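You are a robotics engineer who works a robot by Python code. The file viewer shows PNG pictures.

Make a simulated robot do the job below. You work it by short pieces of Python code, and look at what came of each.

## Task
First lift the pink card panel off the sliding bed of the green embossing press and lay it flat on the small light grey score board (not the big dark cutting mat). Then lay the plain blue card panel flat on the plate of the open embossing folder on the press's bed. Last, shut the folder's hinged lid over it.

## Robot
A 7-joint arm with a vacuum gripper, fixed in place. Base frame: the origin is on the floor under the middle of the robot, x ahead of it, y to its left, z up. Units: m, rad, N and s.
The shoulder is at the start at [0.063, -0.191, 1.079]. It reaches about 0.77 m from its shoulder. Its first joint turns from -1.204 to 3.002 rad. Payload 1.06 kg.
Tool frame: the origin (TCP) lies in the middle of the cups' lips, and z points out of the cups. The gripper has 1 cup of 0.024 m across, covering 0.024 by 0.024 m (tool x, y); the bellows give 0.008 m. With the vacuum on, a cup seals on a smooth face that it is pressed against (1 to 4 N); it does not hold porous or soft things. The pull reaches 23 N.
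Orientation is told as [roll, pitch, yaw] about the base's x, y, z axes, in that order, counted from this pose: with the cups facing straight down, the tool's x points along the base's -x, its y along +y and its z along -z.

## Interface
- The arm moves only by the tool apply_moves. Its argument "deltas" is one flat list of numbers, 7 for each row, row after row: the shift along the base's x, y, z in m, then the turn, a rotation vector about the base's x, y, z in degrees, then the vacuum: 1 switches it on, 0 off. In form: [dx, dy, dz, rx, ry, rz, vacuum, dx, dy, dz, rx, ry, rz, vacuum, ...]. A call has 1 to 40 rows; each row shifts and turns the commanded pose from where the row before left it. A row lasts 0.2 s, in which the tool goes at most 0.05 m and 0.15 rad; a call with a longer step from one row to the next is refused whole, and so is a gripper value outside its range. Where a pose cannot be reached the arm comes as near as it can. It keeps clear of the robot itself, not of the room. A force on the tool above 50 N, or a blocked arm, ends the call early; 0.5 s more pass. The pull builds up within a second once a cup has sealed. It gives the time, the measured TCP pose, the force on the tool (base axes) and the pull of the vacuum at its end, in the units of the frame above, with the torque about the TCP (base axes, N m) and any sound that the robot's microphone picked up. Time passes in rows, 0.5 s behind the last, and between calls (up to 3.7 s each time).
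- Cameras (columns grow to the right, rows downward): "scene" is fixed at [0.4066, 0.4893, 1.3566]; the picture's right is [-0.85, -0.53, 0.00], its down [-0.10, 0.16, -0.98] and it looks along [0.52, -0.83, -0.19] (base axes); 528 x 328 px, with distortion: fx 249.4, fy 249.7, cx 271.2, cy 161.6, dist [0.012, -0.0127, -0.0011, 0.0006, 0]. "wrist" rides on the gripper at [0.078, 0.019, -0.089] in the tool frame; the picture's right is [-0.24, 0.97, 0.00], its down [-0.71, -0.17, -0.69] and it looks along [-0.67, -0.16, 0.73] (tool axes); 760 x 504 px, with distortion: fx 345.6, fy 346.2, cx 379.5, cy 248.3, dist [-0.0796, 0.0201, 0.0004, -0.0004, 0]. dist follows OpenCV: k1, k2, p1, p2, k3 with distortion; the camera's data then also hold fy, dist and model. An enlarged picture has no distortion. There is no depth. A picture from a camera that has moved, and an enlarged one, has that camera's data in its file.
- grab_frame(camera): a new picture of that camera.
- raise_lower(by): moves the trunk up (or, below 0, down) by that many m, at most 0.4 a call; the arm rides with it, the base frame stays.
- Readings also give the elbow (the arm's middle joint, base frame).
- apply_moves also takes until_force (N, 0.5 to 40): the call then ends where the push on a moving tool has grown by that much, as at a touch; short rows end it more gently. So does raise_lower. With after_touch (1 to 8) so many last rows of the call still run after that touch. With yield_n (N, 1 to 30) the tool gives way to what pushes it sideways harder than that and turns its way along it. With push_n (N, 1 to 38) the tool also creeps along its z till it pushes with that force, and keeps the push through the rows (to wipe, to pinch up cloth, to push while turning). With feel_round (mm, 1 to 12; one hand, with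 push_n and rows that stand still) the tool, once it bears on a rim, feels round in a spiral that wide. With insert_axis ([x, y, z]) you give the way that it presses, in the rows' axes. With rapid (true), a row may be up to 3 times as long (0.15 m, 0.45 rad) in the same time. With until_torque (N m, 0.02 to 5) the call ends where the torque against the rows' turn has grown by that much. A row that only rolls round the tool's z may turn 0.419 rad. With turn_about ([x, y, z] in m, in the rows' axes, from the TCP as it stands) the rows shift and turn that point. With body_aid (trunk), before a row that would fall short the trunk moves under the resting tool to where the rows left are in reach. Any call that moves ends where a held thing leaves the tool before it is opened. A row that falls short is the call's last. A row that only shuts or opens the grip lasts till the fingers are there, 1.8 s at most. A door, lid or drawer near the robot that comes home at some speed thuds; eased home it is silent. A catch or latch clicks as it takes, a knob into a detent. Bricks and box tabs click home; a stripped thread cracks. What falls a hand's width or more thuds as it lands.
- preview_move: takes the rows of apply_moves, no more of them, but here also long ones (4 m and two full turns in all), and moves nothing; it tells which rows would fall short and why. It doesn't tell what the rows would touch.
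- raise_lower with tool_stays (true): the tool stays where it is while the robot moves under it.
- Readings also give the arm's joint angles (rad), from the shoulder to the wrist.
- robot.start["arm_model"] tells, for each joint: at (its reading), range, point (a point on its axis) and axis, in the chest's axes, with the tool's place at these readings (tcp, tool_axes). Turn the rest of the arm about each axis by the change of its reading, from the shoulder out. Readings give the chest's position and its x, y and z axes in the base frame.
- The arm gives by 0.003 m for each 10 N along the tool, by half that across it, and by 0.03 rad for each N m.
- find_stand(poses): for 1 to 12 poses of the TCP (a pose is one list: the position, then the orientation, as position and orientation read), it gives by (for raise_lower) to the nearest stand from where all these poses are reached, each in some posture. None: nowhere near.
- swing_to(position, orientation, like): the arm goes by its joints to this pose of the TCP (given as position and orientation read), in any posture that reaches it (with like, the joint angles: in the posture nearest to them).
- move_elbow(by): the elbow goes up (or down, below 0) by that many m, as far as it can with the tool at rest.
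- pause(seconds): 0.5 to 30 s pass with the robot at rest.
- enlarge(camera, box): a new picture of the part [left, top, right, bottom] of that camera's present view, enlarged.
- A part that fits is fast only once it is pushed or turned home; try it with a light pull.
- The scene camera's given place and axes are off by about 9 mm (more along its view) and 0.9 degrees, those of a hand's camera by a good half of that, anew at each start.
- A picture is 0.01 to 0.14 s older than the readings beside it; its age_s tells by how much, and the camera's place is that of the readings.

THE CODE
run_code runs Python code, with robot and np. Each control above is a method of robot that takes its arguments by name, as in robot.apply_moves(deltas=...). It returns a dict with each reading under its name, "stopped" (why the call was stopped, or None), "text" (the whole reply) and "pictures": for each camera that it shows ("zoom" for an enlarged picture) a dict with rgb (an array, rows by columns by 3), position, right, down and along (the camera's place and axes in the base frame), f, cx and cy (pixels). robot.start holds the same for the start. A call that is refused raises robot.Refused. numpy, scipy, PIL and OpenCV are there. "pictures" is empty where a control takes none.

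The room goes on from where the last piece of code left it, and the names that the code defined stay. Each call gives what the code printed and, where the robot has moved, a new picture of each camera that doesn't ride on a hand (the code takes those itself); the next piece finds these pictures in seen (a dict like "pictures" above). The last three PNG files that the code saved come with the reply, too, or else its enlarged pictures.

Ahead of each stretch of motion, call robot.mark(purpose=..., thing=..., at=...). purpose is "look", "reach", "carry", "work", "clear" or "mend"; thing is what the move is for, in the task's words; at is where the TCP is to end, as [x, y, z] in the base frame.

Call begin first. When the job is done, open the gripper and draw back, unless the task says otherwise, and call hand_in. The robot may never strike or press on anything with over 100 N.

Request:
begin()

```text
The code runs in /workdir/runs/start0.
t: 0.0
position: [0.2135, -0.2627, 1.1907]
orientation: [0.002, 0.0, 0.001]
force: [0.0, 0.2, 0.4]
torque: [0.02, -0.01, -0.04]
pull: 0.1
joint angles: [0.67, 2.058, 0.616, 1.967, -0.728, 2.011, -2.431]
elbow: [0.0578, -0.45, 1.2364]
trunk travel left (down, up): [-0.374, 0.119]
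chest position: [0.0455, -0.0003, 1.0881]
chest axes: [[0.8852, -0.0002, -0.4652], [0.0002, 1.0, 0.0], [0.4652, -0.0001, 0.8852]]
at 0 s; pictures: scene
```

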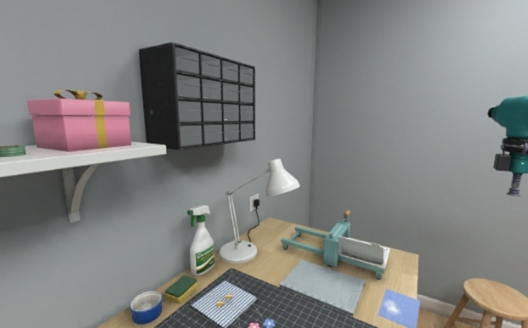

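```python
from PIL import Image
import json
print({k:v for k,v in robot.start.items() if k!='pictures'})
def save(p,name,scale=1):
    im=Image.fromarray(p['rgb'])
    if scale!=1: im=im.resize((int(im.width*scale),int(im.height*scale)),Image.LANCZOS)
    im.save(name)
z=robot.enlarge(camera='scene',box=[264,190,440,328])
print(z['text'])
zs0=z['pictures']['zoom']
print({k:v for k,v in zs0.items() if k!='rgb'}, zs0['rgb'].shape)
save(zs0,'a.png')
w=robot.grab_frame(camera='wrist')
w0=w['pictures']['wrist']
print({k:v for k,v in w0.items() if k!='rgb'})
save(w0,'b.png')
```

```text
{'stopped': None, 'text': 't: 0.0\nposition: [0.2135, -0.2627, 1.1907]\norientation: [0.002, 0.0, 0.001]\nforce: [0.0, 0.2, 0.4]\ntorque: [0.02, -0.01, -0.04]\npull: 0.1\njoint angles: [0.67, 2.058, 0.616, 1.967, -0.728, 2.011, -2.431]\nelbow: [0.0578, -0.45, 1.2364]\ntrunk travel left (down, up): [-0.374, 0.119]\nchest position: [0.0455, -0.0003, 1.0881]\nchest axes: [[0.8852, -0.0002, -0.4652], [0.0002, 1.0, 0.0], [0.4652, -0.0001, 0.8852]]', 't': 0.0, 'position': [0.2135, -0.2627, 1.1907], 'orientation': [0.002, 0.0, 0.001], 'force': [0.0, 0.2, 0.4], 'torque': [0.02, -0.01, -0.04], 'pull': 0.1, 'joint angles': [0.67, 2.058, 0.616, 1.967, -0.728, 2.011, -2.431], 'elbow': [0.0578, -0.45, 1.2364], 'trunk travel left (down, up)': [-0.374, 0.119], 'chest position': [0.0455, -0.0003, 1.0881], 'chest axes': [[0.8852, -0.0002, -0.4652], [0.0002, 1.0, 0.0], [0.4652, -0.0001, 0.8852]], 'arm_model': {'at': [0.67073, 2.05774, 0.61628, 1.96681, -0.72728, 2.00992, -2.43089], 'range': [[-1.15192, 2.96706], [-0.40143, 2.56563], [-2.56563, 2.56563], [0.03491, 2.51327], [-2.86234, 2.86234], [-2.00713, 2.00713], [-3.00197, 3.00197]], 'point': [[0.02, -0.1244, 0.0], [0.02, -0.1914, 0.0], [-0.0063, -0.2714, 0.0332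], [-0.0585, -0.4502, 0.1366], [-0.0262, -0.418, 0.2184], [0.017, -0.2613, 0.3321], [0.0426, -0.2613, 0.2834]], 'axis': [[0.0, -1.0, 0.0], [-0.7834, 0.0, -0.6216], [-0.2908, -0.8838, 0.3665], [-0.9011, 0.3818, 0.2057], [0.409, 0.5904, 0.6958], [-0.5772, 0.758, -0.3038], [0.4658, 0.0001, -0.8849]], 'slides': [False, False, False, False, False, False, False], 'tcp': [0.1022, -0.2612, 0.1701], 'tool_axes': [[-0.8849, 0.0001, -0.4658], [0.0001, 1.0, 0.0001], [0.4658, 0.0001, -0.8849]]}}
2.38 times; it has an f, cx and cy of its own
{'position': array([0.4066, 0.4893, 1.3566]), 'right': array([-0.8501, -0.5266,  0.    ]), 'down': array([-0.0989,  0.1597, -0.9822]), 'along': array([ 0.5172, -0.835 , -0.1878]), 'f': 593.0, 'cx': 72.0, 'cy': -67.6, 'age_s': 0.128} (328, 528, 3)
{'position': array([ 0.1367, -0.2413,  1.2809]), 'right': array([ 2.352e-01,  9.720e-01, -4.000e-04]), 'down': array([ 0.7074, -0.171 ,  0.6858]), 'along': array([ 0.6665, -0.1616, -0.7279]), 'f': 345.6, 'cx': 379.5, 'cy': 248.3, 'fy': 346.2, 'dist': array([-0.0796,  0.0201,  0.0004, -0.0004,  0.    ]), 'model': 'radial', 'age_s': 0.107}
at 0 s; pictures: a.png, b.png
```

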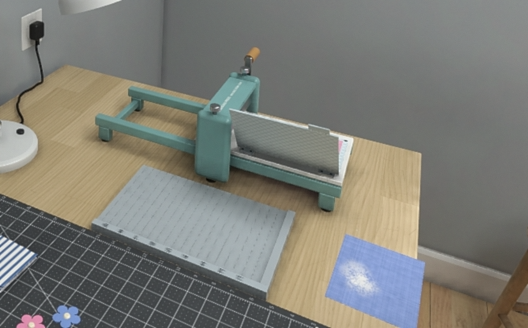

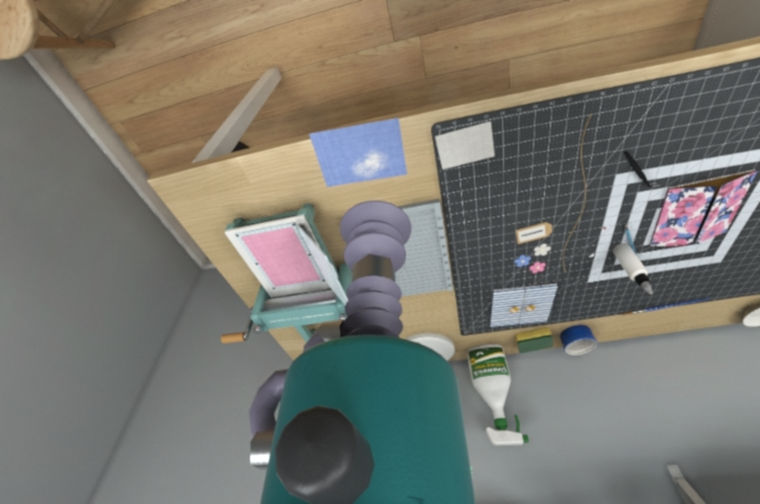

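```python
def zoom(cam,box,name=None,scale=1,flip=False):
    p=robot.enlarge(camera=cam,box=box)['pictures']['zoom']
    if name:
        save(p,name,scale)
    print({k:v for k,v in p.items() if k in('f','cx','cy')}, p['rgb'].shape)
    return p
zw1=zoom('wrist',[200,195,400,345],'a.png',1.5)
zs1=zoom('scene',[320,222,408,286],'b.png',2)
zw2=zoom('wrist',[290,105,440,205],'c.png',1.5)
```

```text
{'f': 1136.1, 'cx': 648.7, 'cy': 179.0} (505, 760, 3)
{'f': 1282.0, 'cx': -211.9, 'cy': -309.7} (328, 528, 3)
{'f': 1700.7, 'cx': 452.7, 'cy': 717.3} (505, 760, 3)
at 0 s; pictures: a.png, b.png, c.png
```

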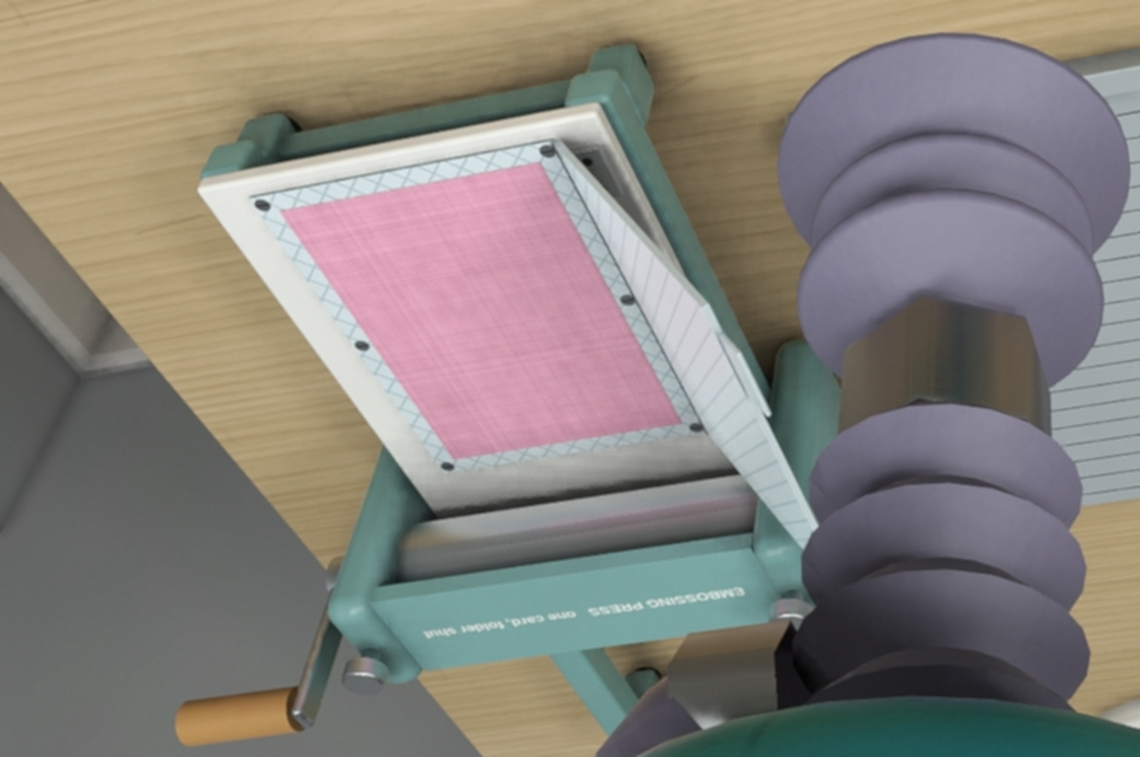

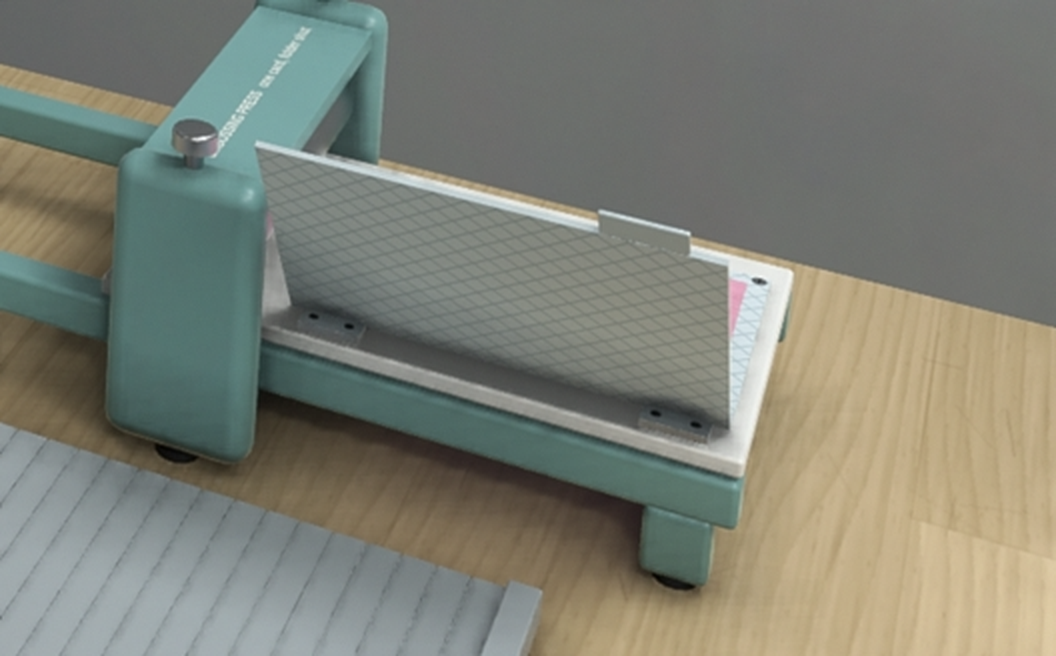

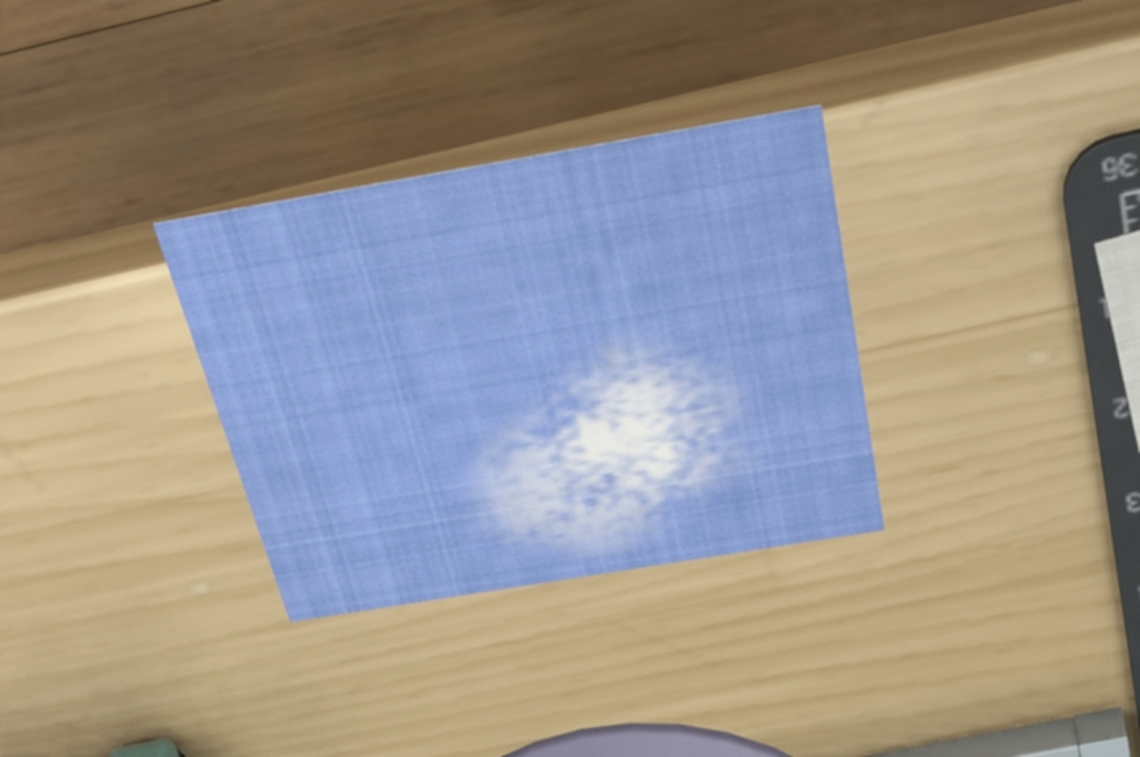

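```python
zs2=zoom('scene',[365,278,440,328],'a.png',2)
zs3=zoom('scene',[272,250,378,320],'b.png',2)
zw3=zoom('wrist',[340,180,500,310],'c.png',1.5)
```

```text
{'f': 1627.4, 'cx': -591.6, 'cy': -758.1} (328, 528, 3)
{'f': 1171.7, 'cx': 12.0, 'cy': -414.4} (328, 528, 3)
{'f': 1327.0, 'cx': 221.6, 'cy': 265.0} (505, 760, 3)
at 0 s; pictures: a.png, b.png, c.png
```

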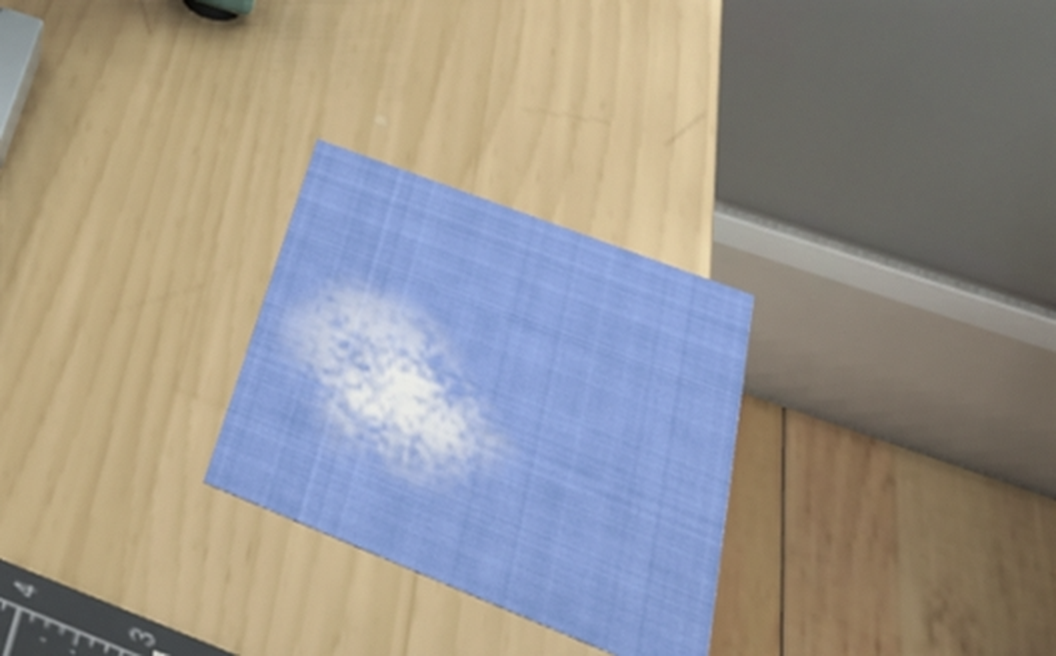

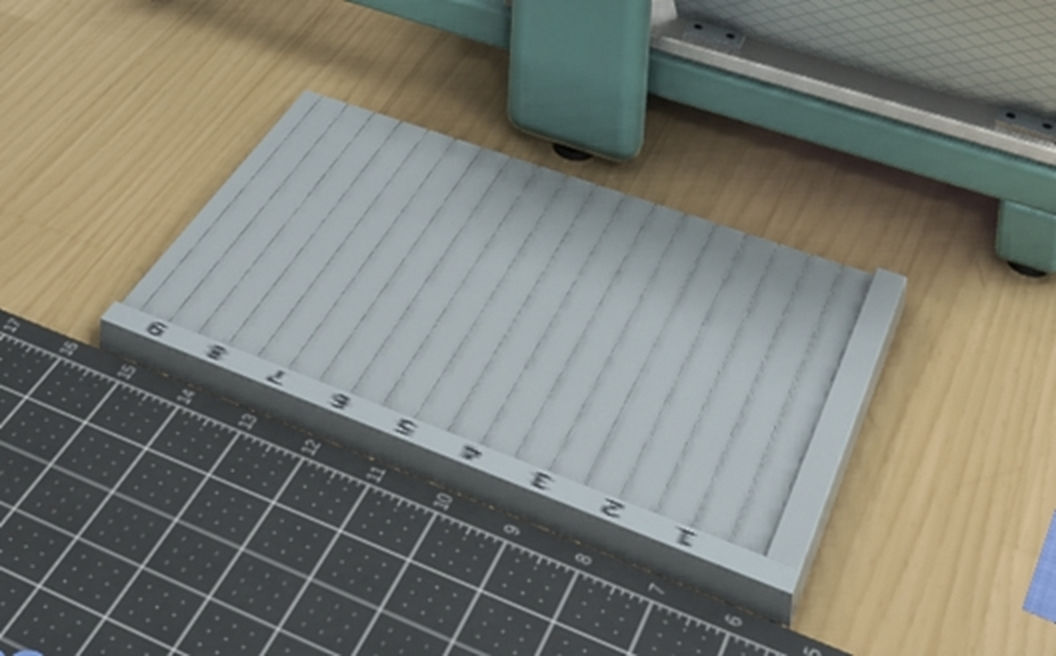

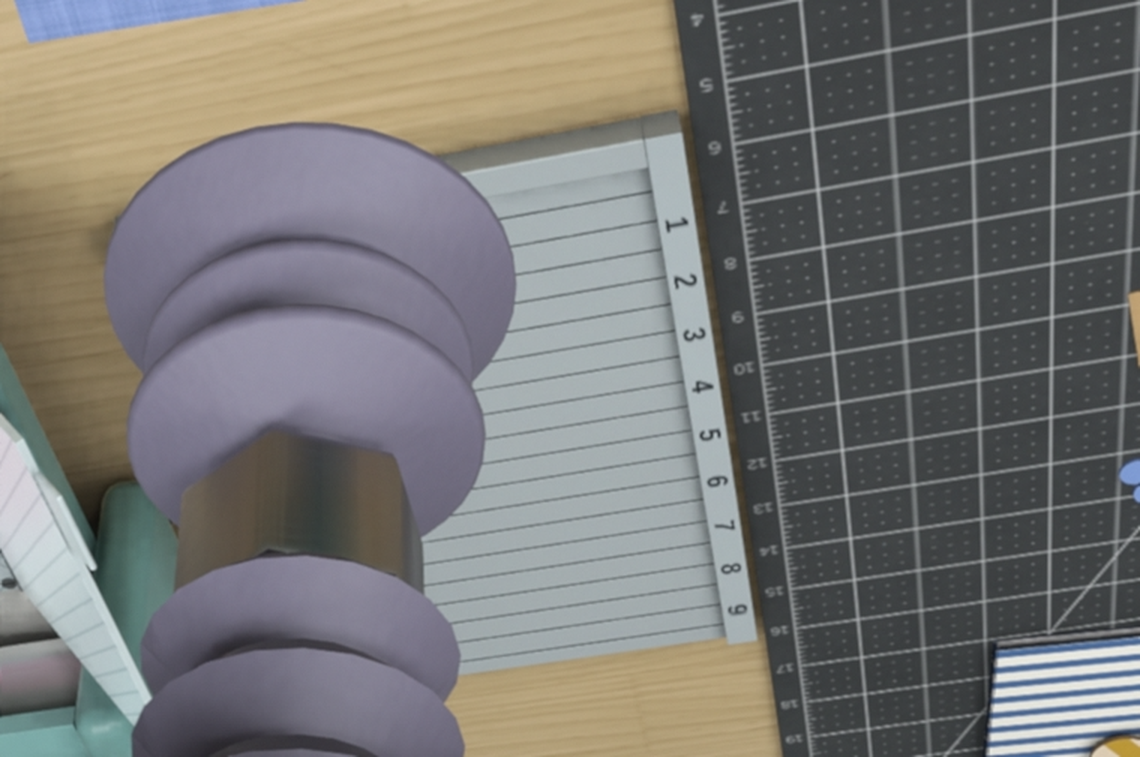

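```python
import cv2
np.set_printoptions(precision=4,suppress=True)
def ray(p,u,v,s=1):
    # u,v in saved picture scaled by s
    u=(u+0.5)/s-0.5; v=(v+0.5)/s-0.5
    if 'dist' in p and p.get('dist') is not None:
        K=np.array([[p['f'],0,p['cx']],[0,p.get('fy',p['f']),p['cy']],[0,0,1]])
        x,y=cv2.undistortPoints(np.array([[[u,v]]],float),K,np.array(p['dist']))[0,0]
    else:
        x=(u-p['cx'])/p['f']; y=(v-p['cy'])/p['f']
    d=np.array(p['along'])+x*np.array(p['right'])+y*np.array(p['down'])
    return np.array(p['position']),d/np.linalg.norm(d)
def tri(*rs):
    A=np.zeros((3,3));b=np.zeros(3)
    for o,d in rs:
        M=np.eye(3)-np.outer(d,d);A+=M;b+=M@o
    X=np.linalg.solve(A,b)
    return X,[round(float(np.linalg.norm(np.cross(X-o,d))),4) for o,d in rs]
def onz(r,z):
    o,d=r; return o+d*(z-o[2])/d[2]
pairs={
'blue far -y':((zw2,290,621,1.5),(zs2,319,140,2)),
'blue near -y':((zw2,154,223,1.5),(zs2,754,296,2)),
'blue far +y':((zw2,884,529,1.5),(zs2,205,483,2)),
'score near +y top':((zw3,682,133,1.5),(zs3,792,593,2)),
'score far +y top':((zw3,757,640,1.5),(zs3,101,318,2)),
'score inner':((zw3,648,160,1.5),(zs3,768,555,2)),
'bed near -y':((zw1,200,188,1.5),(zs1,793,271,2)),
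'bed near +y':((zw1,599,110,1.5),(zs1,743,465,2)),
'screw near -y':((zw1,262,205,1.5),(zs1,759,281,2)),
'lid top near':((zw1,706,305,1.5),(zs1,728,263,2)),
'tab near':((zw1,732,343,1.5),(zs1,690,231,2)),
'tab far':((zw1,769,416,1.5),(zs1,599,211,2)),
'lid hinge near':((zw1,556,141,1.5),(zs1,729,428,2)),
'knob +y':((zw1,790,610,1.5),(zs1,195,131,2)),
}
for k,(a,b) in pairs.items():
    print(k,*tri(ray(*a),ray(*b)))
```

```text
blue far -y [ 0.4725 -0.427   0.7217] [0.0037, 0.0037]
blue near -y [ 0.3647 -0.4217  0.7216] [0.0051, 0.0051]
blue far +y [ 0.4783 -0.2723  0.7272] [0.0036, 0.0036]
score near +y top [ 0.5439 -0.2214  0.7424] [0.0032, 0.0032]
score far +y top [ 0.8106 -0.221   0.7418] [0.0016, 0.0016]
score inner [ 0.5544 -0.2341  0.7413] [0.0043, 0.0043]
bed near -y [ 0.4919 -0.6412  0.7732] [0.0033, 0.0033]
bed near +y [ 0.4889 -0.4712  0.7786] [0.0034, 0.0034]
screw near -y [ 0.503  -0.6194  0.7763] [0.0029, 0.0029]
lid top near [ 0.4961 -0.4184  0.8857] [0.0018, 0.0018]
tab near [ 0.5075 -0.4126  0.8956] [0.0033, 0.0033]
tab far [ 0.5384 -0.4096  0.8981] [0.0009, 0.0009]
lid hinge near [ 0.4971 -0.4916  0.7803] [0.0028, 0.0028]
knob +y [ 0.6979 -0.4569  0.862 ] [0.0037, 0.0037]
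at 0 s; pictures: none, as the robot has not moved
```

```python
def proj(p,X,s=1):
    d=np.array(X)-np.array(p['position'])
    x=d@p['right']/(d@p['along']); y=d@p['down']/(d@p['along'])
    if p.get('dist') is not None:
        k1,k2,p1,p2,k3=p['dist']; r2=x*x+y*y; g=1+k1*r2+k2*r2*r2
        x,y=x*g+2*p1*x*y+p2*(r2+2*x*x), y*g+p1*(r2+2*y*y)+2*p2*x*y
    u=p['f']*x+p['cx']; v=p.get('fy',p['f'])*y+p['cy']
    return np.array([(u+.5)*s-.5,(v+.5)*s-.5])
T=np.array(robot.start['position'])
print(proj(zw3,T,1.5))
c=np.array([proj(zw3,T+0.012*np.array([np.cos(a),np.sin(a),0]),1.5) for a in np.linspace(0,6.28,200)])
print(c.min(0),c.max(0))
for z in (0.775,0.78,0.785):
    P=np.array([onz(ray(zw1,u,v,1.5),z) for u,v in [(281,210),(540,162),(682,425),(455,460)]])
    print(z,P,P.mean(0),[np.linalg.norm(P[i]-P[i-1]) for i in range(4)])
for z in (0.72,0.725,0.73):
    P=np.array([onz(ray(zw2,u,v,1.5),z) for u,v in [(154,223),(821,104),(884,529),(290,621)]])
    print(z,P,P.mean(0),[np.linalg.norm(P[i]-P[i-1]) for i in range(4)])
poses={'pink':[0.585,-0.558,0.78,0,0,0],'pinkup':[0.57,-0.55,0.95,0,0,0],'score':[0.66,-0.31,0.735,0,0,0],'scoreup':[0.65,-0.33,0.94,0,0,0],'blue':[0.41,-0.36,0.725,0,0,-0.8],'blueplace':[0.585,-0.558,0.78,0,0,0.8],'lid':[0.55,-0.47,0.885,-1.7,0,0]}
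for k,v in poses.items():
    print(k,robot.find_stand(poses=[v])['text'])
print(robot.find_stand(poses=list(poses.values())))
```

```text
[287.9537 333.6937]
[ 88.7028 173.8792] [486.7984 473.0317]
0.775 [[ 0.5047 -0.612   0.775 ]
 [ 0.5058 -0.5026  0.775 ]
 [ 0.6625 -0.5026  0.775 ]
 [ 0.6609 -0.6116  0.775 ]] [ 0.5835 -0.5572  0.775 ] [np.float64(0.15620136883229702), np.float64(0.10944963489082227), np.float64(0.15670491179816087), np.float64(0.1090634209091904)]
0.78 [[ 0.5011 -0.6083  0.78  ]
 [ 0.5022 -0.5     0.78  ]
 [ 0.6573 -0.5     0.78  ]
 [ 0.6557 -0.608   0.78  ]] [ 0.5791 -0.5541  0.78  ] [np.float64(0.15465757194721805), np.float64(0.10836790297847979), np.float64(0.15515613820853674), np.float64(0.10798550609490702)]
0.785 [[ 0.4974 -0.6047  0.785 ]
 [ 0.4985 -0.4974  0.785 ]
 [ 0.6521 -0.4974  0.785 ]
 [ 0.6505 -0.6043  0.785 ]] [ 0.5747 -0.5509  0.785 ] [np.float64(0.153113775062139), np.float64(0.10728617106613719), np.float64(0.15360736461891292), np.float64(0.10690759128062365)]
0.72 [[ 0.3602 -0.4198  0.72  ]
 [ 0.3691 -0.2654  0.72  ]
 [ 0.4788 -0.2714  0.72  ]
 [ 0.4695 -0.4256  0.72  ]] [ 0.4194 -0.3455  0.72  ] [np.float64(0.10936526333734282), np.float64(0.15466121827421306), np.float64(0.10977911358831083), np.float64(0.1545387717839482)]
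0.725 [[ 0.3582 -0.4182  0.725 ]
 [ 0.3671 -0.2651  0.725 ]
 [ 0.4757 -0.2711  0.725 ]
 [ 0.4665 -0.424   0.725 ]] [ 0.4169 -0.3446  0.725 ] [np.float64(0.1083903545894613), np.float64(0.1532825302881709), np.float64(0.10880051567791407), np.float64(0.15316117531591522)]
0.73 [[ 0.3563 -0.4166  0.73  ]
 [ 0.365  -0.2649  0.73  ]
 [ 0.4727 -0.2708  0.73  ]
 [ 0.4635 -0.4224  0.73  ]] [ 0.4144 -0.3437  0.73  ] [np.float64(0.10741544584157982), np.float64(0.1519038423021287), np.float64(0.10782191776751734), np.float64(0.15178357884788207)]
pink by: None
pinkup by: None
score by: -0.3
scoreup by: None
blue by: 0.0
blueplace by: None
lid by: -0.2
{'stopped': None, 'text': 'by: None', 'by': None, 'pictures': {}}
at 0 s; pictures: scene
```

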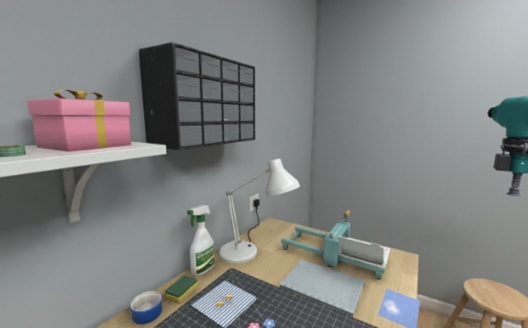

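```python
import time
t0=time.time()
for y in (-0.52,-0.54,-0.555):
    print(y,[(x,robot.find_stand(poses=[[x,y,0.778,0,0,0]])['by']) for x in (0.52,0.54,0.55,0.56,0.57,0.58)], time.time()-t0)
r=robot.preview_move(deltas=[0.56-0.2135,-0.545+0.2627,0.78-1.1907,0,0,0,0])
print(r)
```

```text
-0.52 [(0.52, -0.2), (0.54, -0.2), (0.55, -0.2), (0.56, None), (0.57, None), (0.58, None)] 0.2992725372314453
-0.54 [(0.52, -0.2), (0.54, None), (0.55, None), (0.56, None), (0.57, None), (0.58, None)] 0.5856773853302002
-0.555 [(0.52, -0.2), (0.54, None), (0.55, None), (0.56, None), (0.57, None), (0.58, None)] 0.8403565883636475
{'stopped': None, 'text': 'would fall short: row 1 (row 1: joint 7 at its end (1 is at the shoulder); short by 0.274 m and 0.0 rad; the last pose is in reach with the trunk moved by -0.15 m; with body_aid the robot looks for a place from which the rows are in reach)', 'would fall short': 'row 1 (row 1: joint 7 at its end (1 is at the shoulder); short by 0.274 m and 0.0 rad; the last pose is in reach with the trunk moved by -0.15 m; with body_aid the robot looks for a place from which the rows are in reach)', 'pictures': {}}
at 0 s; pictures: scene
```

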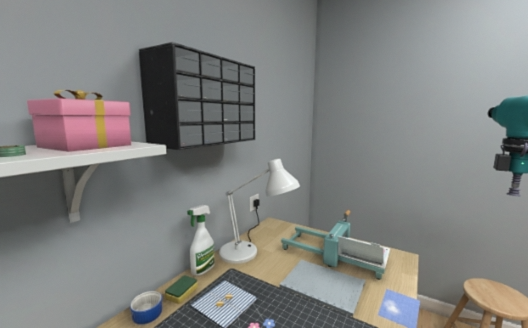

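```python
import re
from scipy.spatial.transform import Rotation as Rot
P0=np.array(robot.start['position'])
def pv(p,yaw=0):
    r=robot.preview_move(deltas=list(np.array(p)-P0)+[0,0,yaw,0])
    return r['text']
for y in (-0.53,-0.545,-0.558):
    for x in (0.54,0.55,0.56,0.57,0.58,0.59):
        t=pv([x,y,0.775]); print(x,y,t[t.find('rad;')+4:][:110])
for p in ([0.62,-0.31,0.73],[0.65,-0.31,0.73],[0.68,-0.31,0.73],[0.55,-0.5,0.93],[0.55,-0.42,0.94],[0.6,-0.33,0.93]):
    t=pv(p); print(p,t[t.find('rad;')+4:][:110])
for yaw in (-90,-45,0,45,90):
    print(yaw,pv([0.45,-0.48,0.95],yaw))
```

```text
0.54 -0.53  the last pose is in reach with the trunk moved by -0.05 m; with body_aid the robot looks for a place from whi
0.55 -0.53  the last pose is in reach with the trunk moved by -0.05 m; with body_aid the robot looks for a place from whi
0.56 -0.53  the last pose is in reach with the trunk moved by -0.1 m; with body_aid the robot looks for a place from whic
0.57 -0.53  the last pose is in reach with the trunk moved by -0.15 m; with body_aid the robot looks for a place from whi
0.58 -0.53  the last pose is in reach with the trunk moved by -0.2 m; with body_aid the robot looks for a place from whic
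0.59 -0.53  the last pose is in reach with the trunk moved by -0.25 m; with body_aid the robot looks for a place from whi
0.54 -0.545  the last pose is in reach with the trunk moved by -0.05 m; with body_aid the robot looks for a place from whi
0.55 -0.545  the last pose is in reach with the trunk moved by -0.1 m; with body_aid the robot looks for a place from whic
0.56 -0.545  the last pose is in reach with the trunk moved by -0.15 m; with body_aid the robot looks for a place from whi
0.57 -0.545  the last pose is in reach with the trunk moved by -0.2 m; with body_aid the robot looks for a place from whic
0.58 -0.545  no clear posture reaches the last pose from here; with body_aid the robot looks for a place from which the ro
0.59 -0.545  no clear posture reaches the last pose from here; with body_aid the robot looks for a place from which the ro
0.54 -0.558  the last pose is in reach with the trunk moved by -0.1 m; with body_aid the robot looks for a place from whic
0.55 -0.558  the last pose is in reach with the trunk moved by -0.15 m; with body_aid the robot looks for a place from whi
0.56 -0.558  the last pose is in reach with the trunk moved by -0.2 m; with body_aid the robot looks for a place from whic
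0.57 -0.558  no clear posture reaches the last pose from here; with body_aid the robot looks for a place from which the ro
0.58 -0.558  no clear posture reaches the last pose from here; with body_aid the robot looks for a place from which the ro
0.59 -0.558  no clear posture reaches the last pose from here; with body_aid the robot looks for a place from which the ro
[0.62, -0.31, 0.73]  another posture of the arm reaches the last pose; with body_aid the robot looks for a place from which the ro
[0.65, -0.31, 0.73]  the last pose is in reach with the trunk moved by -0.1 m; with body_aid the robot looks for a place from whic
[0.68, -0.31, 0.73]  the last pose is in reach with the trunk moved by -0.2 m; with body_aid the robot looks for a place from whic
[0.55, -0.5, 0.93]  another posture of the arm reaches the last pose; with body_aid the robot looks for a place from which the ro
[0.55, -0.42, 0.94]  another posture of the arm reaches the last pose; with body_aid the robot looks for a place from which the ro
[0.6, -0.33, 0.93]  another posture of the arm reaches the last pose; with body_aid the robot looks for a place from which the ro
-90 every row is in reach
-45 every row is in reach
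0 would fall short: row 1 (row 1: joint 7 at its end (1 is at the shoulder); short by 0.108 m and 0.0 rad; another posture of the arm reaches the last pose; with body_aid the robot looks for a place from which the rows are in reach)
45 would fall short: row 1 (row 1: joint 6, 7 at its end (1 is at the shoulder); short by 0.24 m and 0.471 rad; another posture of the arm reaches the last pose; with body_aid the robot looks for a place from which the rows are in reach)
90 would fall short: row 1 (row 1: joint 6, 7 at its end (1 is at the shoulder); short by 0.295 m and 1.152 rad; another posture of the arm reaches the last pose; with body_aid the robot looks for a place from which the rows are in reach)
at 0 s; pictures: scene
```

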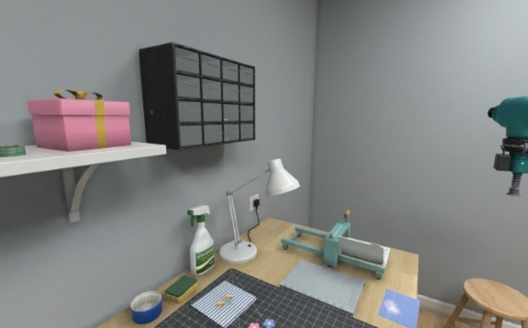

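```python
zg=zoom('scene',[420,90,528,200],'a.png',2)
print(proj(zg,P0,2),proj(zg,P0+[0,0,0.1],2),proj(zg,P0+[0,0,0.183],2),proj(zg,w0['position'],2))
AM=robot.start['arm_model']
q0=np.array(AM['at']);RNG=np.array(AM['range']);PT=np.array(AM['point']);AX=np.array(AM['axis']);AX/=np.linalg.norm(AX,axis=1)[:,None]
def fk(q,cp,ca):
    R=np.eye(3);t=np.zeros(3);pts=[]
    for i in range(7):
        pts.append(R@PT[i]+t)
        Ri=Rot.from_rotvec(AX[i]*(q[i]-q0[i])).as_matrix()
        t=R@(PT[i]-Ri@PT[i])+t;R=R@Ri
    C=np.array(ca).T
    return C@(R@np.array(AM['tcp'])+t)+cp, C@R@np.array(AM['tool_axes']).T, np.array(pts)@C.T+cp
cp0=np.array(robot.start['chest position']);ca0=np.array(robot.start['chest axes'])
print(fk(q0,cp0,ca0))
zw4=zoom('wrist',[200,180,520,504],'b.png',1.3)
```

```text
{'f': 744.8, 'cx': -301.9, 'cy': 212.7} (328, 528, 3)
[888.8381 590.9218] [940.6905 325.9276] [986.5463  91.58  ] [1284.3075  377.8592]
(array([ 0.215 , -0.2615,  1.1911]), array([[-1.    ,  0.0003,  0.0007],
       [ 0.0003,  1.    ,  0.0001],
       [-0.0007,  0.    , -1.    ]]), array([[ 0.0632, -0.1247,  1.0788],
       [ 0.0632, -0.1917,  1.0788],
       [ 0.0553, -0.2717,  1.1204],
       [ 0.0572, -0.4505,  1.2362],
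       [ 0.1238, -0.4183,  1.2936],
       [ 0.215 , -0.2616,  1.3742],
       [ 0.215 , -0.2616,  1.3191]]))
{'f': 513.2, 'cx': 411.0, 'cy': 103.6} (505, 760, 3)
at 0 s; pictures: a.png, b.png
```

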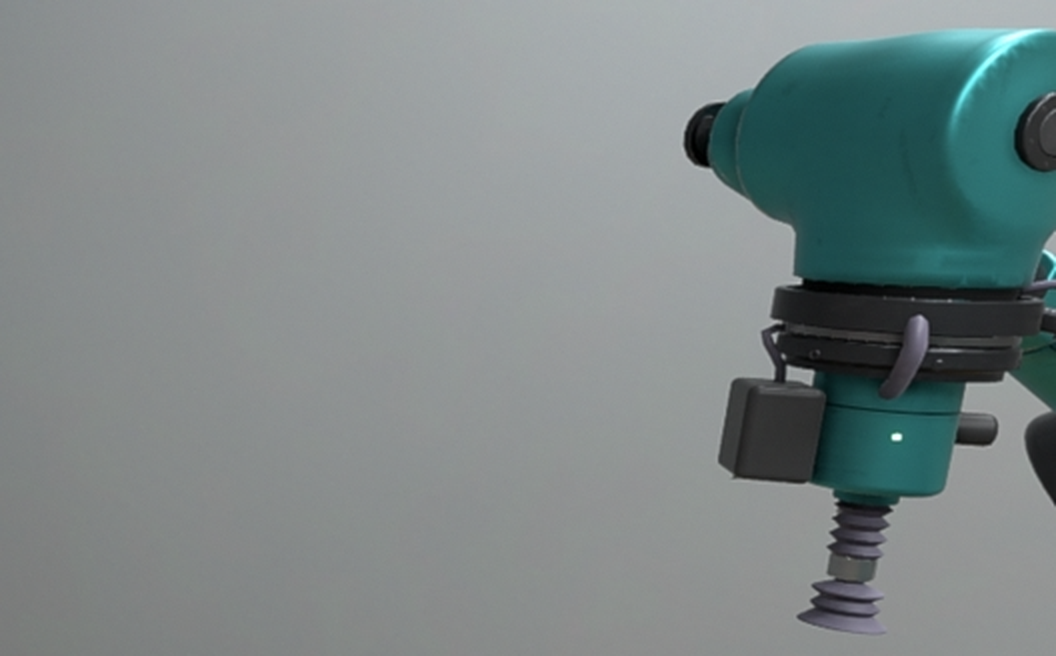

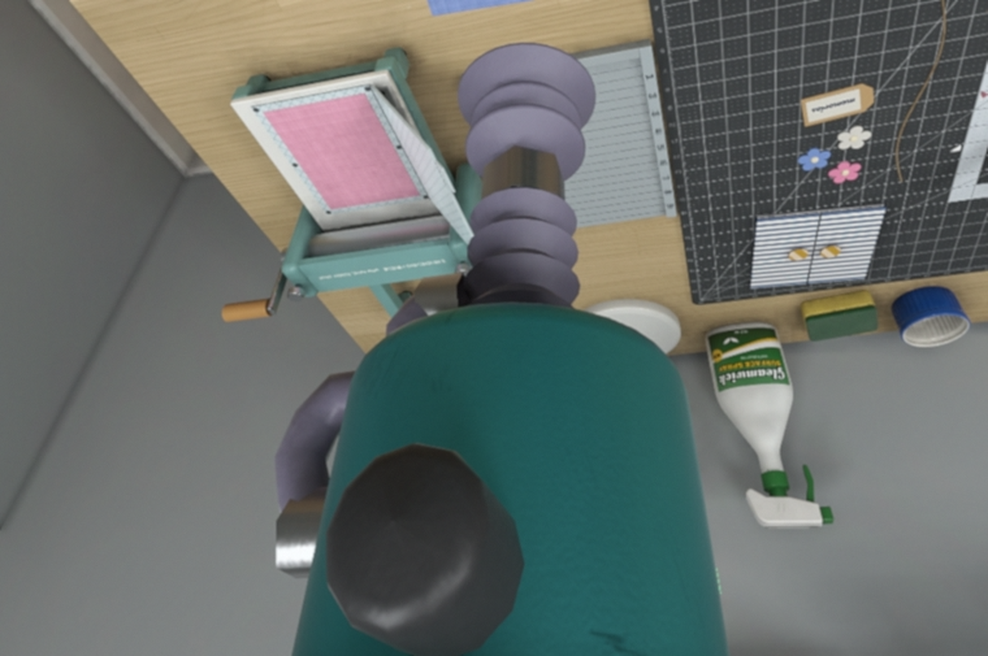

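```python
from scipy.optimize import least_squares
RD=np.diag([-1.,1,-1])
def Rtool(yaw,tilt=0):  # deg; tilt about base x applied after yaw
    return Rot.from_euler('x',tilt,degrees=True).as_matrix()@Rot.from_euler('z',yaw,degrees=True).as_matrix()@RD
def ik(p,R,qs,cp,ca,lim7=False):
    lo=RNG[:,0]-0.01;hi=RNG[:,1]+0.01
    if not lim7: lo=lo.copy();hi=hi.copy();lo[6]=-20;hi[6]=20
    def f(q):
        P,Q,_=fk(q,cp,ca)
        return np.r_[(P-p)*10,Rot.from_matrix(Q@R.T).as_rotvec()*2,(q-qs)*0.02]
    s=least_squares(f,np.clip(qs,lo+1e-4,hi-1e-4),bounds=(lo,hi))
    return s.x,np.linalg.norm(s.fun[:3])/10,np.linalg.norm(s.fun[3:6])/2
def follow(wps,q,cp,ca,n=8):
    prev=wps[0]
    for w in wps:
        for a in np.linspace(0,1,n+1)[1:]:
            v=np.array(prev[1:])*(1-a)+np.array(w[1:])*a
            q,e1,e2=ik(v[:3],Rtool(v[3],v[4]),q,cp,ca)
        print(w[0],np.round(q,2),round(e1,4),round(e2,3),'elbow',np.round(fk(q,cp,ca)[2][3],3))
        prev=w
    return q
cp=np.array([0.09,0,0.89])
wps=[('s',0.24,-0.26,0.99,0,0),('above',0.5,-0.52,0.90,-40,0),('pink',0.55,-0.54,0.78,-40,0),('up',0.53,-0.52,0.93,-40,0),('over',0.58,-0.32,0.93,-40,0),('score',0.63,-0.30,0.735,-40,0),('blue',0.397,-0.38,0.725,47,0),('up',0.42,-0.5,0.85,0,0),('place',0.545,-0.535,0.78,-40,0)]
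follow(wps,q0,cp,ca0)
```

```text
s [ 0.77  2.05  0.56  2.02 -0.69  2.02 -2.41] 0.0 0.0 elbow [ 0.089 -0.453  1.033]
above [-0.15  2.23  0.35  0.7  -0.94  1.73 -2.94] 0.0 0.0 elbow [ 0.243 -0.423  1.021]
pink [-0.59  2.26  0.42  0.49 -0.77  1.53 -3.04] 0.0 0.0 elbow [ 0.297 -0.417  0.954]
up [-0.48  2.43  0.33  0.1  -0.73  1.94 -3.18] 0.0002 0.001 elbow [ 0.316 -0.381  0.992]
over [-0.27  2.58  0.51  0.81 -0.75  1.7  -2.51] 0.0 0.0 elbow [ 0.305 -0.341  1.055]
score [-0.65  2.58  0.57  0.87 -0.78  1.31 -2.44] 0.0 0.0 elbow [ 0.356 -0.34   0.97 ]
blue [ 0.03  1.61  0.52  1.86 -1.52  1.62 -3.66] 0.0 0.0 elbow [ 0.141 -0.492  0.892]
up [ 0.14  1.77  0.62  1.28 -1.46  1.88 -3.32] 0.0 0.0 elbow [ 0.155 -0.484  0.944]
place [-0.6   2.19  0.66  0.56 -1.01  1.56 -2.97] 0.0 0.0 elbow [ 0.286 -0.426  0.95 ]
at 0 s; pictures: none, as the robot has not moved
```

```python
robot.mark(purpose='reach',thing='pink card panel',at=[0.55,-0.54,0.78])
r=robot.raise_lower(by=-0.2)
print(r['text'])
r1=r
w1=robot.grab_frame(camera='wrist')['pictures']['wrist'];save(w1,'a.png',1.5)
P=np.array(r['position'])
print(robot.preview_move(deltas=list(np.array([0.5,-0.52,0.92])-P)+[0,0,-150,0]+[0.05,-0.02,-0.06,0,0,0,0]+[0,0,-0.09,0,0,0,0])['text'])
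```

```text
t: 3.0
position: [0.2146, -0.2612, 0.9902]
orientation: [0.002, 0.0, 0.001]
force: [-0.5, 0.5, 0.1]
torque: [0.04, -0.01, 0.0]
pull: 0.0
joint angles: [1.157, 2.084, 0.407, 2.056, -0.644, 2.011, -2.447]
elbow: [0.0541, -0.4473, 1.0353]
trunk travel left (down, up): [-0.174, 0.319]
chest position: [0.0863, 0.0003, 0.8944]
chest axes: [[0.7651, 0.0, -0.6439], [0.0, 1.0, 0.0], [0.6439, 0.0, 0.7651]]
every row is in reach
at 3 s; pictures: scene, a.png
```

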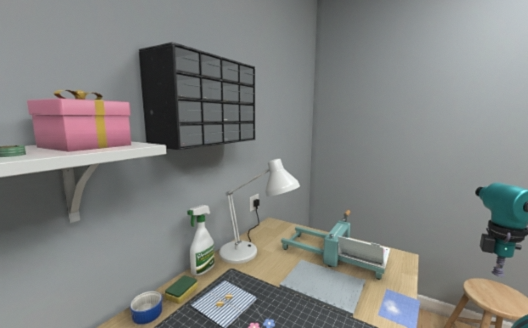

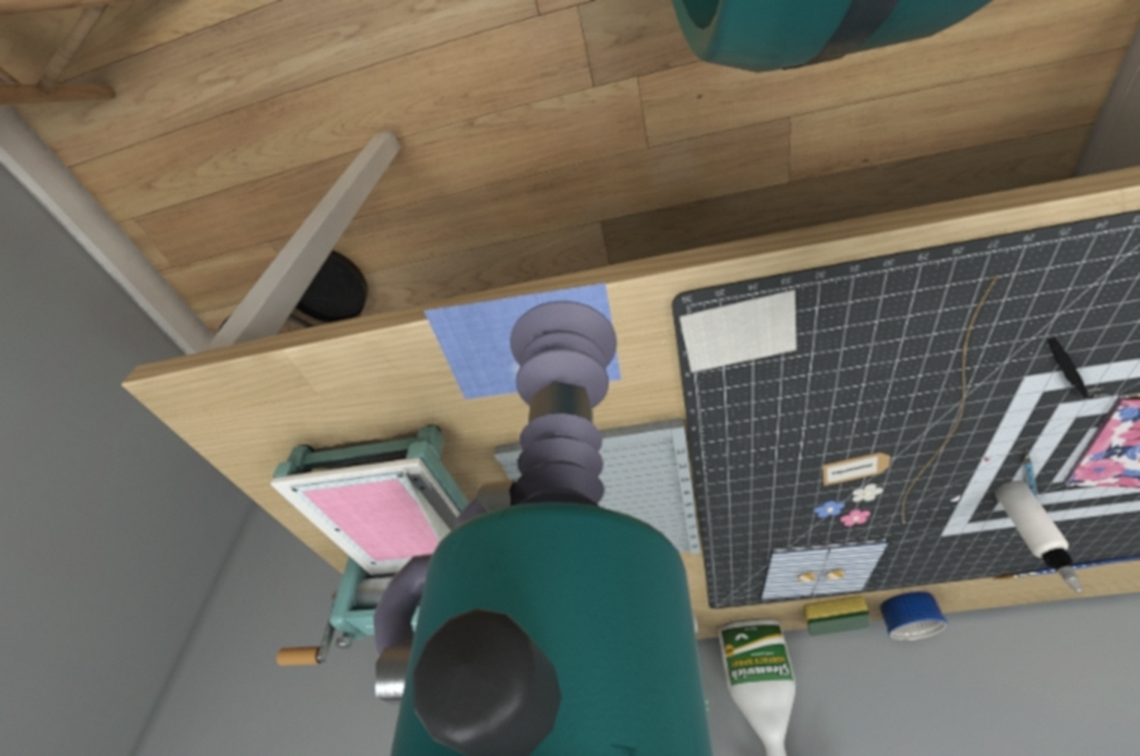

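```python
zw5=zoom('wrist',[170,270,350,390],'a.png',1.5)
zw6=zoom('wrist',[270,180,480,320],'b.png',1.5)
zg1=zoom('scene',[440,200,528,290],'c.png',2)
```

```text
{'f': 1390.5, 'cx': 877.3, 'cy': -87.1} (505, 760, 3)
{'f': 1234.0, 'cx': 396.1, 'cy': 246.2} (505, 760, 3)
{'f': 899.2, 'cx': -474.1, 'cy': -138.5} (328, 528, 3)
at 3 s; pictures: a.png, b.png, c.png
```

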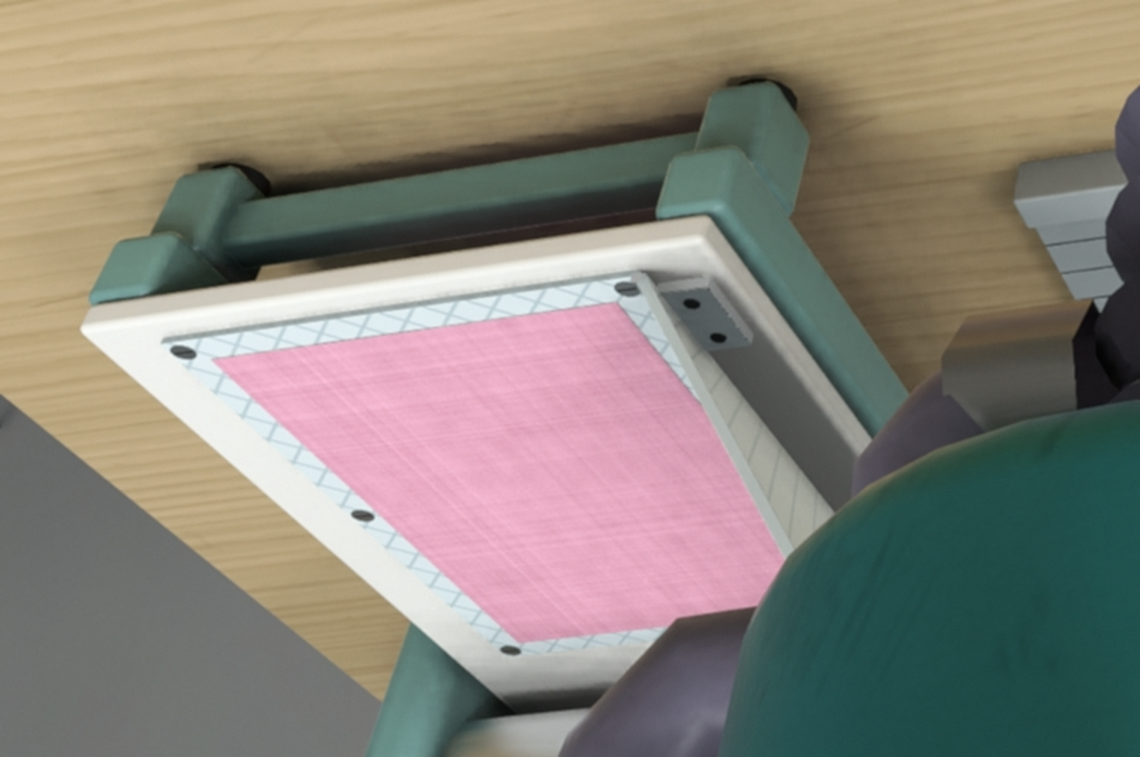

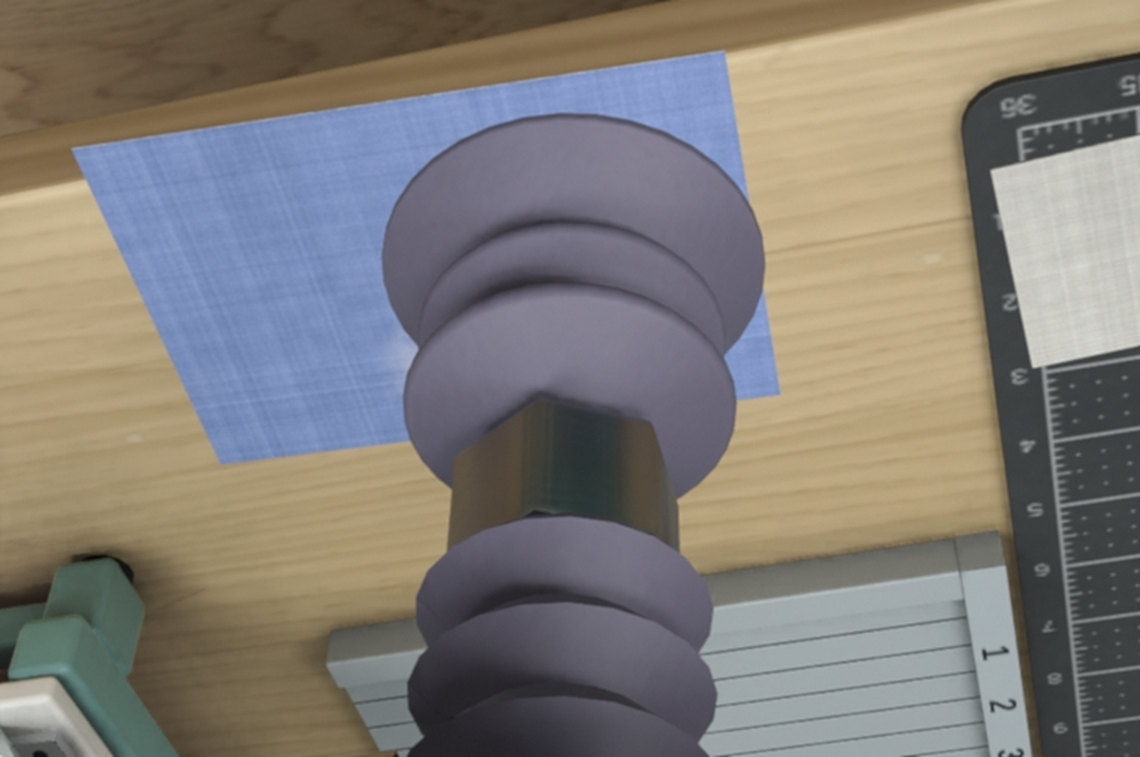

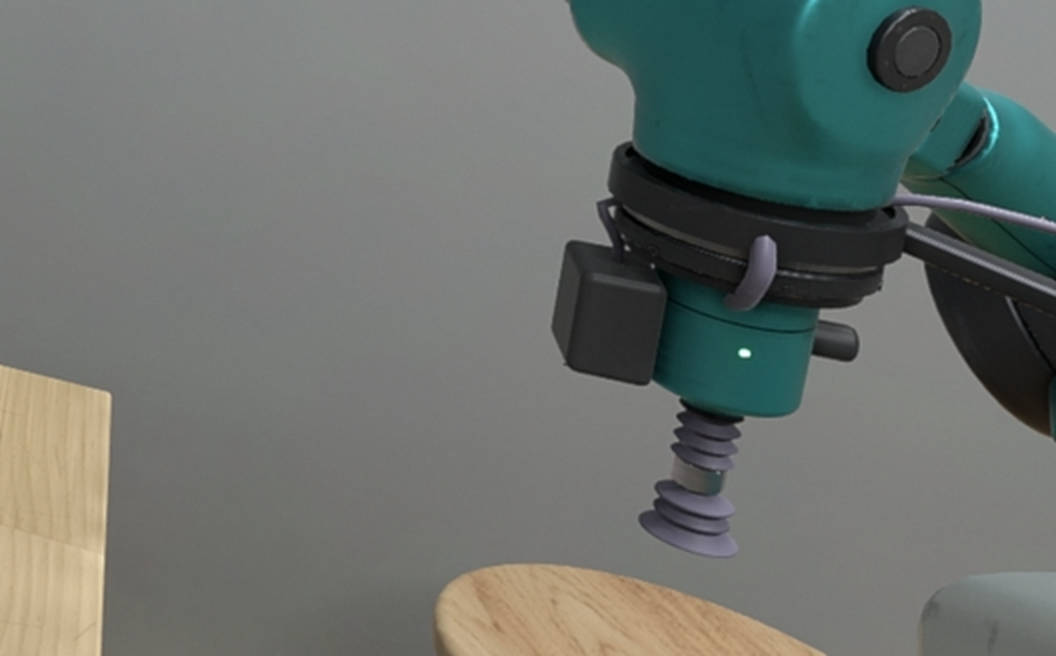

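```python
from scipy.interpolate import CubicSpline, PchipInterpolator
last=r1
def Rmeas(r):
    return Rot.from_euler('xyz',r['orientation']).as_matrix()@RD
cmdP=np.array(last['position']); cmdR=Rmeas(last)
def rows_from(poses,vac,P=None,R=None):
    P=cmdP.copy() if P is None else P; R=cmdR.copy() if R is None else R
    out=[]
    for i,(p,Q) in enumerate(poses):
        v=vac[i] if hasattr(vac,'__len__') else vac
        out+=list(np.array(p)-P)+list(Rot.from_matrix(Q@R.T).as_rotvec(degrees=True))+[v]
        P=np.array(p);R=Q
    return [float(x) for x in out]
def path(wps,Rend,step=0.04,rstep=0.135,rot_span=(0,1),ramp=2):
    pts=np.array([cmdP]+[np.array(w,float) for w in wps])
    s=np.r_[0,np.cumsum(np.linalg.norm(np.diff(pts,axis=0),axis=1))];L=s[-1];s/=L
    f=PchipInterpolator(s,pts)
    rv=Rot.from_matrix(Rend@cmdR.T).as_rotvec()
    for n in range(1,41):
        wgt=np.array([min(1,(i+1)/(ramp+1),(n-i)/(ramp+1)) for i in range(n)]);u=np.cumsum(wgt)/wgt.sum()
        ps=f(u);a=np.clip((u-rot_span[0])/(rot_span[1]-rot_span[0]),0,1)
        if np.linalg.norm(np.diff(np.vstack([cmdP,ps]),axis=0),axis=1).max()<=step and np.diff(np.r_[0,a]).max()*np.linalg.norm(rv)<=rstep: break
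    return [(p,Rot.from_rotvec(rv*k).as_matrix()@cmdR) for p,k in zip(ps,a)]
def go(poses,vac,**kw):
    global cmdP,cmdR,last
    r=robot.apply_moves(deltas=rows_from(poses,vac),**kw)
    last=r
    if r['stopped'] or kw:
        cmdP=np.array(r['position']);cmdR=poses[-1][1] if np.linalg.norm(Rot.from_matrix(Rmeas(r)@poses[-1][1].T).as_rotvec())<0.015 else Rmeas(r)
    else:
        cmdP=np.array(poses[-1][0]);cmdR=poses[-1][1]
    print(r['text']);print('stopped',r['stopped'],'cmd',cmdP)
    return r
ps=path([[0.45,-0.49,0.945],[0.54,-0.54,0.875]],Rtool(-150),rstep=0.145)
print(len(ps));pr=robot.preview_move(deltas=rows_from(ps,0));print(pr['text'])
if 'every row' in pr['text']:
    r2=go(ps,0)
    w2=robot.grab_frame(camera='wrist')['pictures']['wrist'];save(w2,'a.png',1.5)
    zs4=zoom('scene',[300,150,450,290],'b.png',2)
```

```text
21
every row is in reach
t: 7.8
position: [0.5397, -0.54, 0.874]
orientation: [-0.002, 0.002, -2.621]
force: [0.6, -0.8, 0.2]
torque: [-0.01, 0.03, 0.01]
pull: 0.2
joint angles: [-0.325, 2.449, -0.452, 0.218, 0.08, 1.765, -1.309]
elbow: [0.3059, -0.3974, 0.9779]
joints allow a turn about the tool's z of: [4.363, -1.571]
trunk travel left (down, up): [-0.174, 0.319]
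chest position: [0.0862, 0.0003, 0.8946]
chest axes: [[0.7653, 0.0001, -0.6437], [-0.0001, 1.0, 0.0], [0.6437, 0.0, 0.7653]]
stopped None cmd [ 0.54  -0.54   0.875]
{'f': 585.5, 'cx': 20.7, 'cy': 27.2} (328, 528, 3)
at 8 s; pictures: scene, a.png, b.png
```

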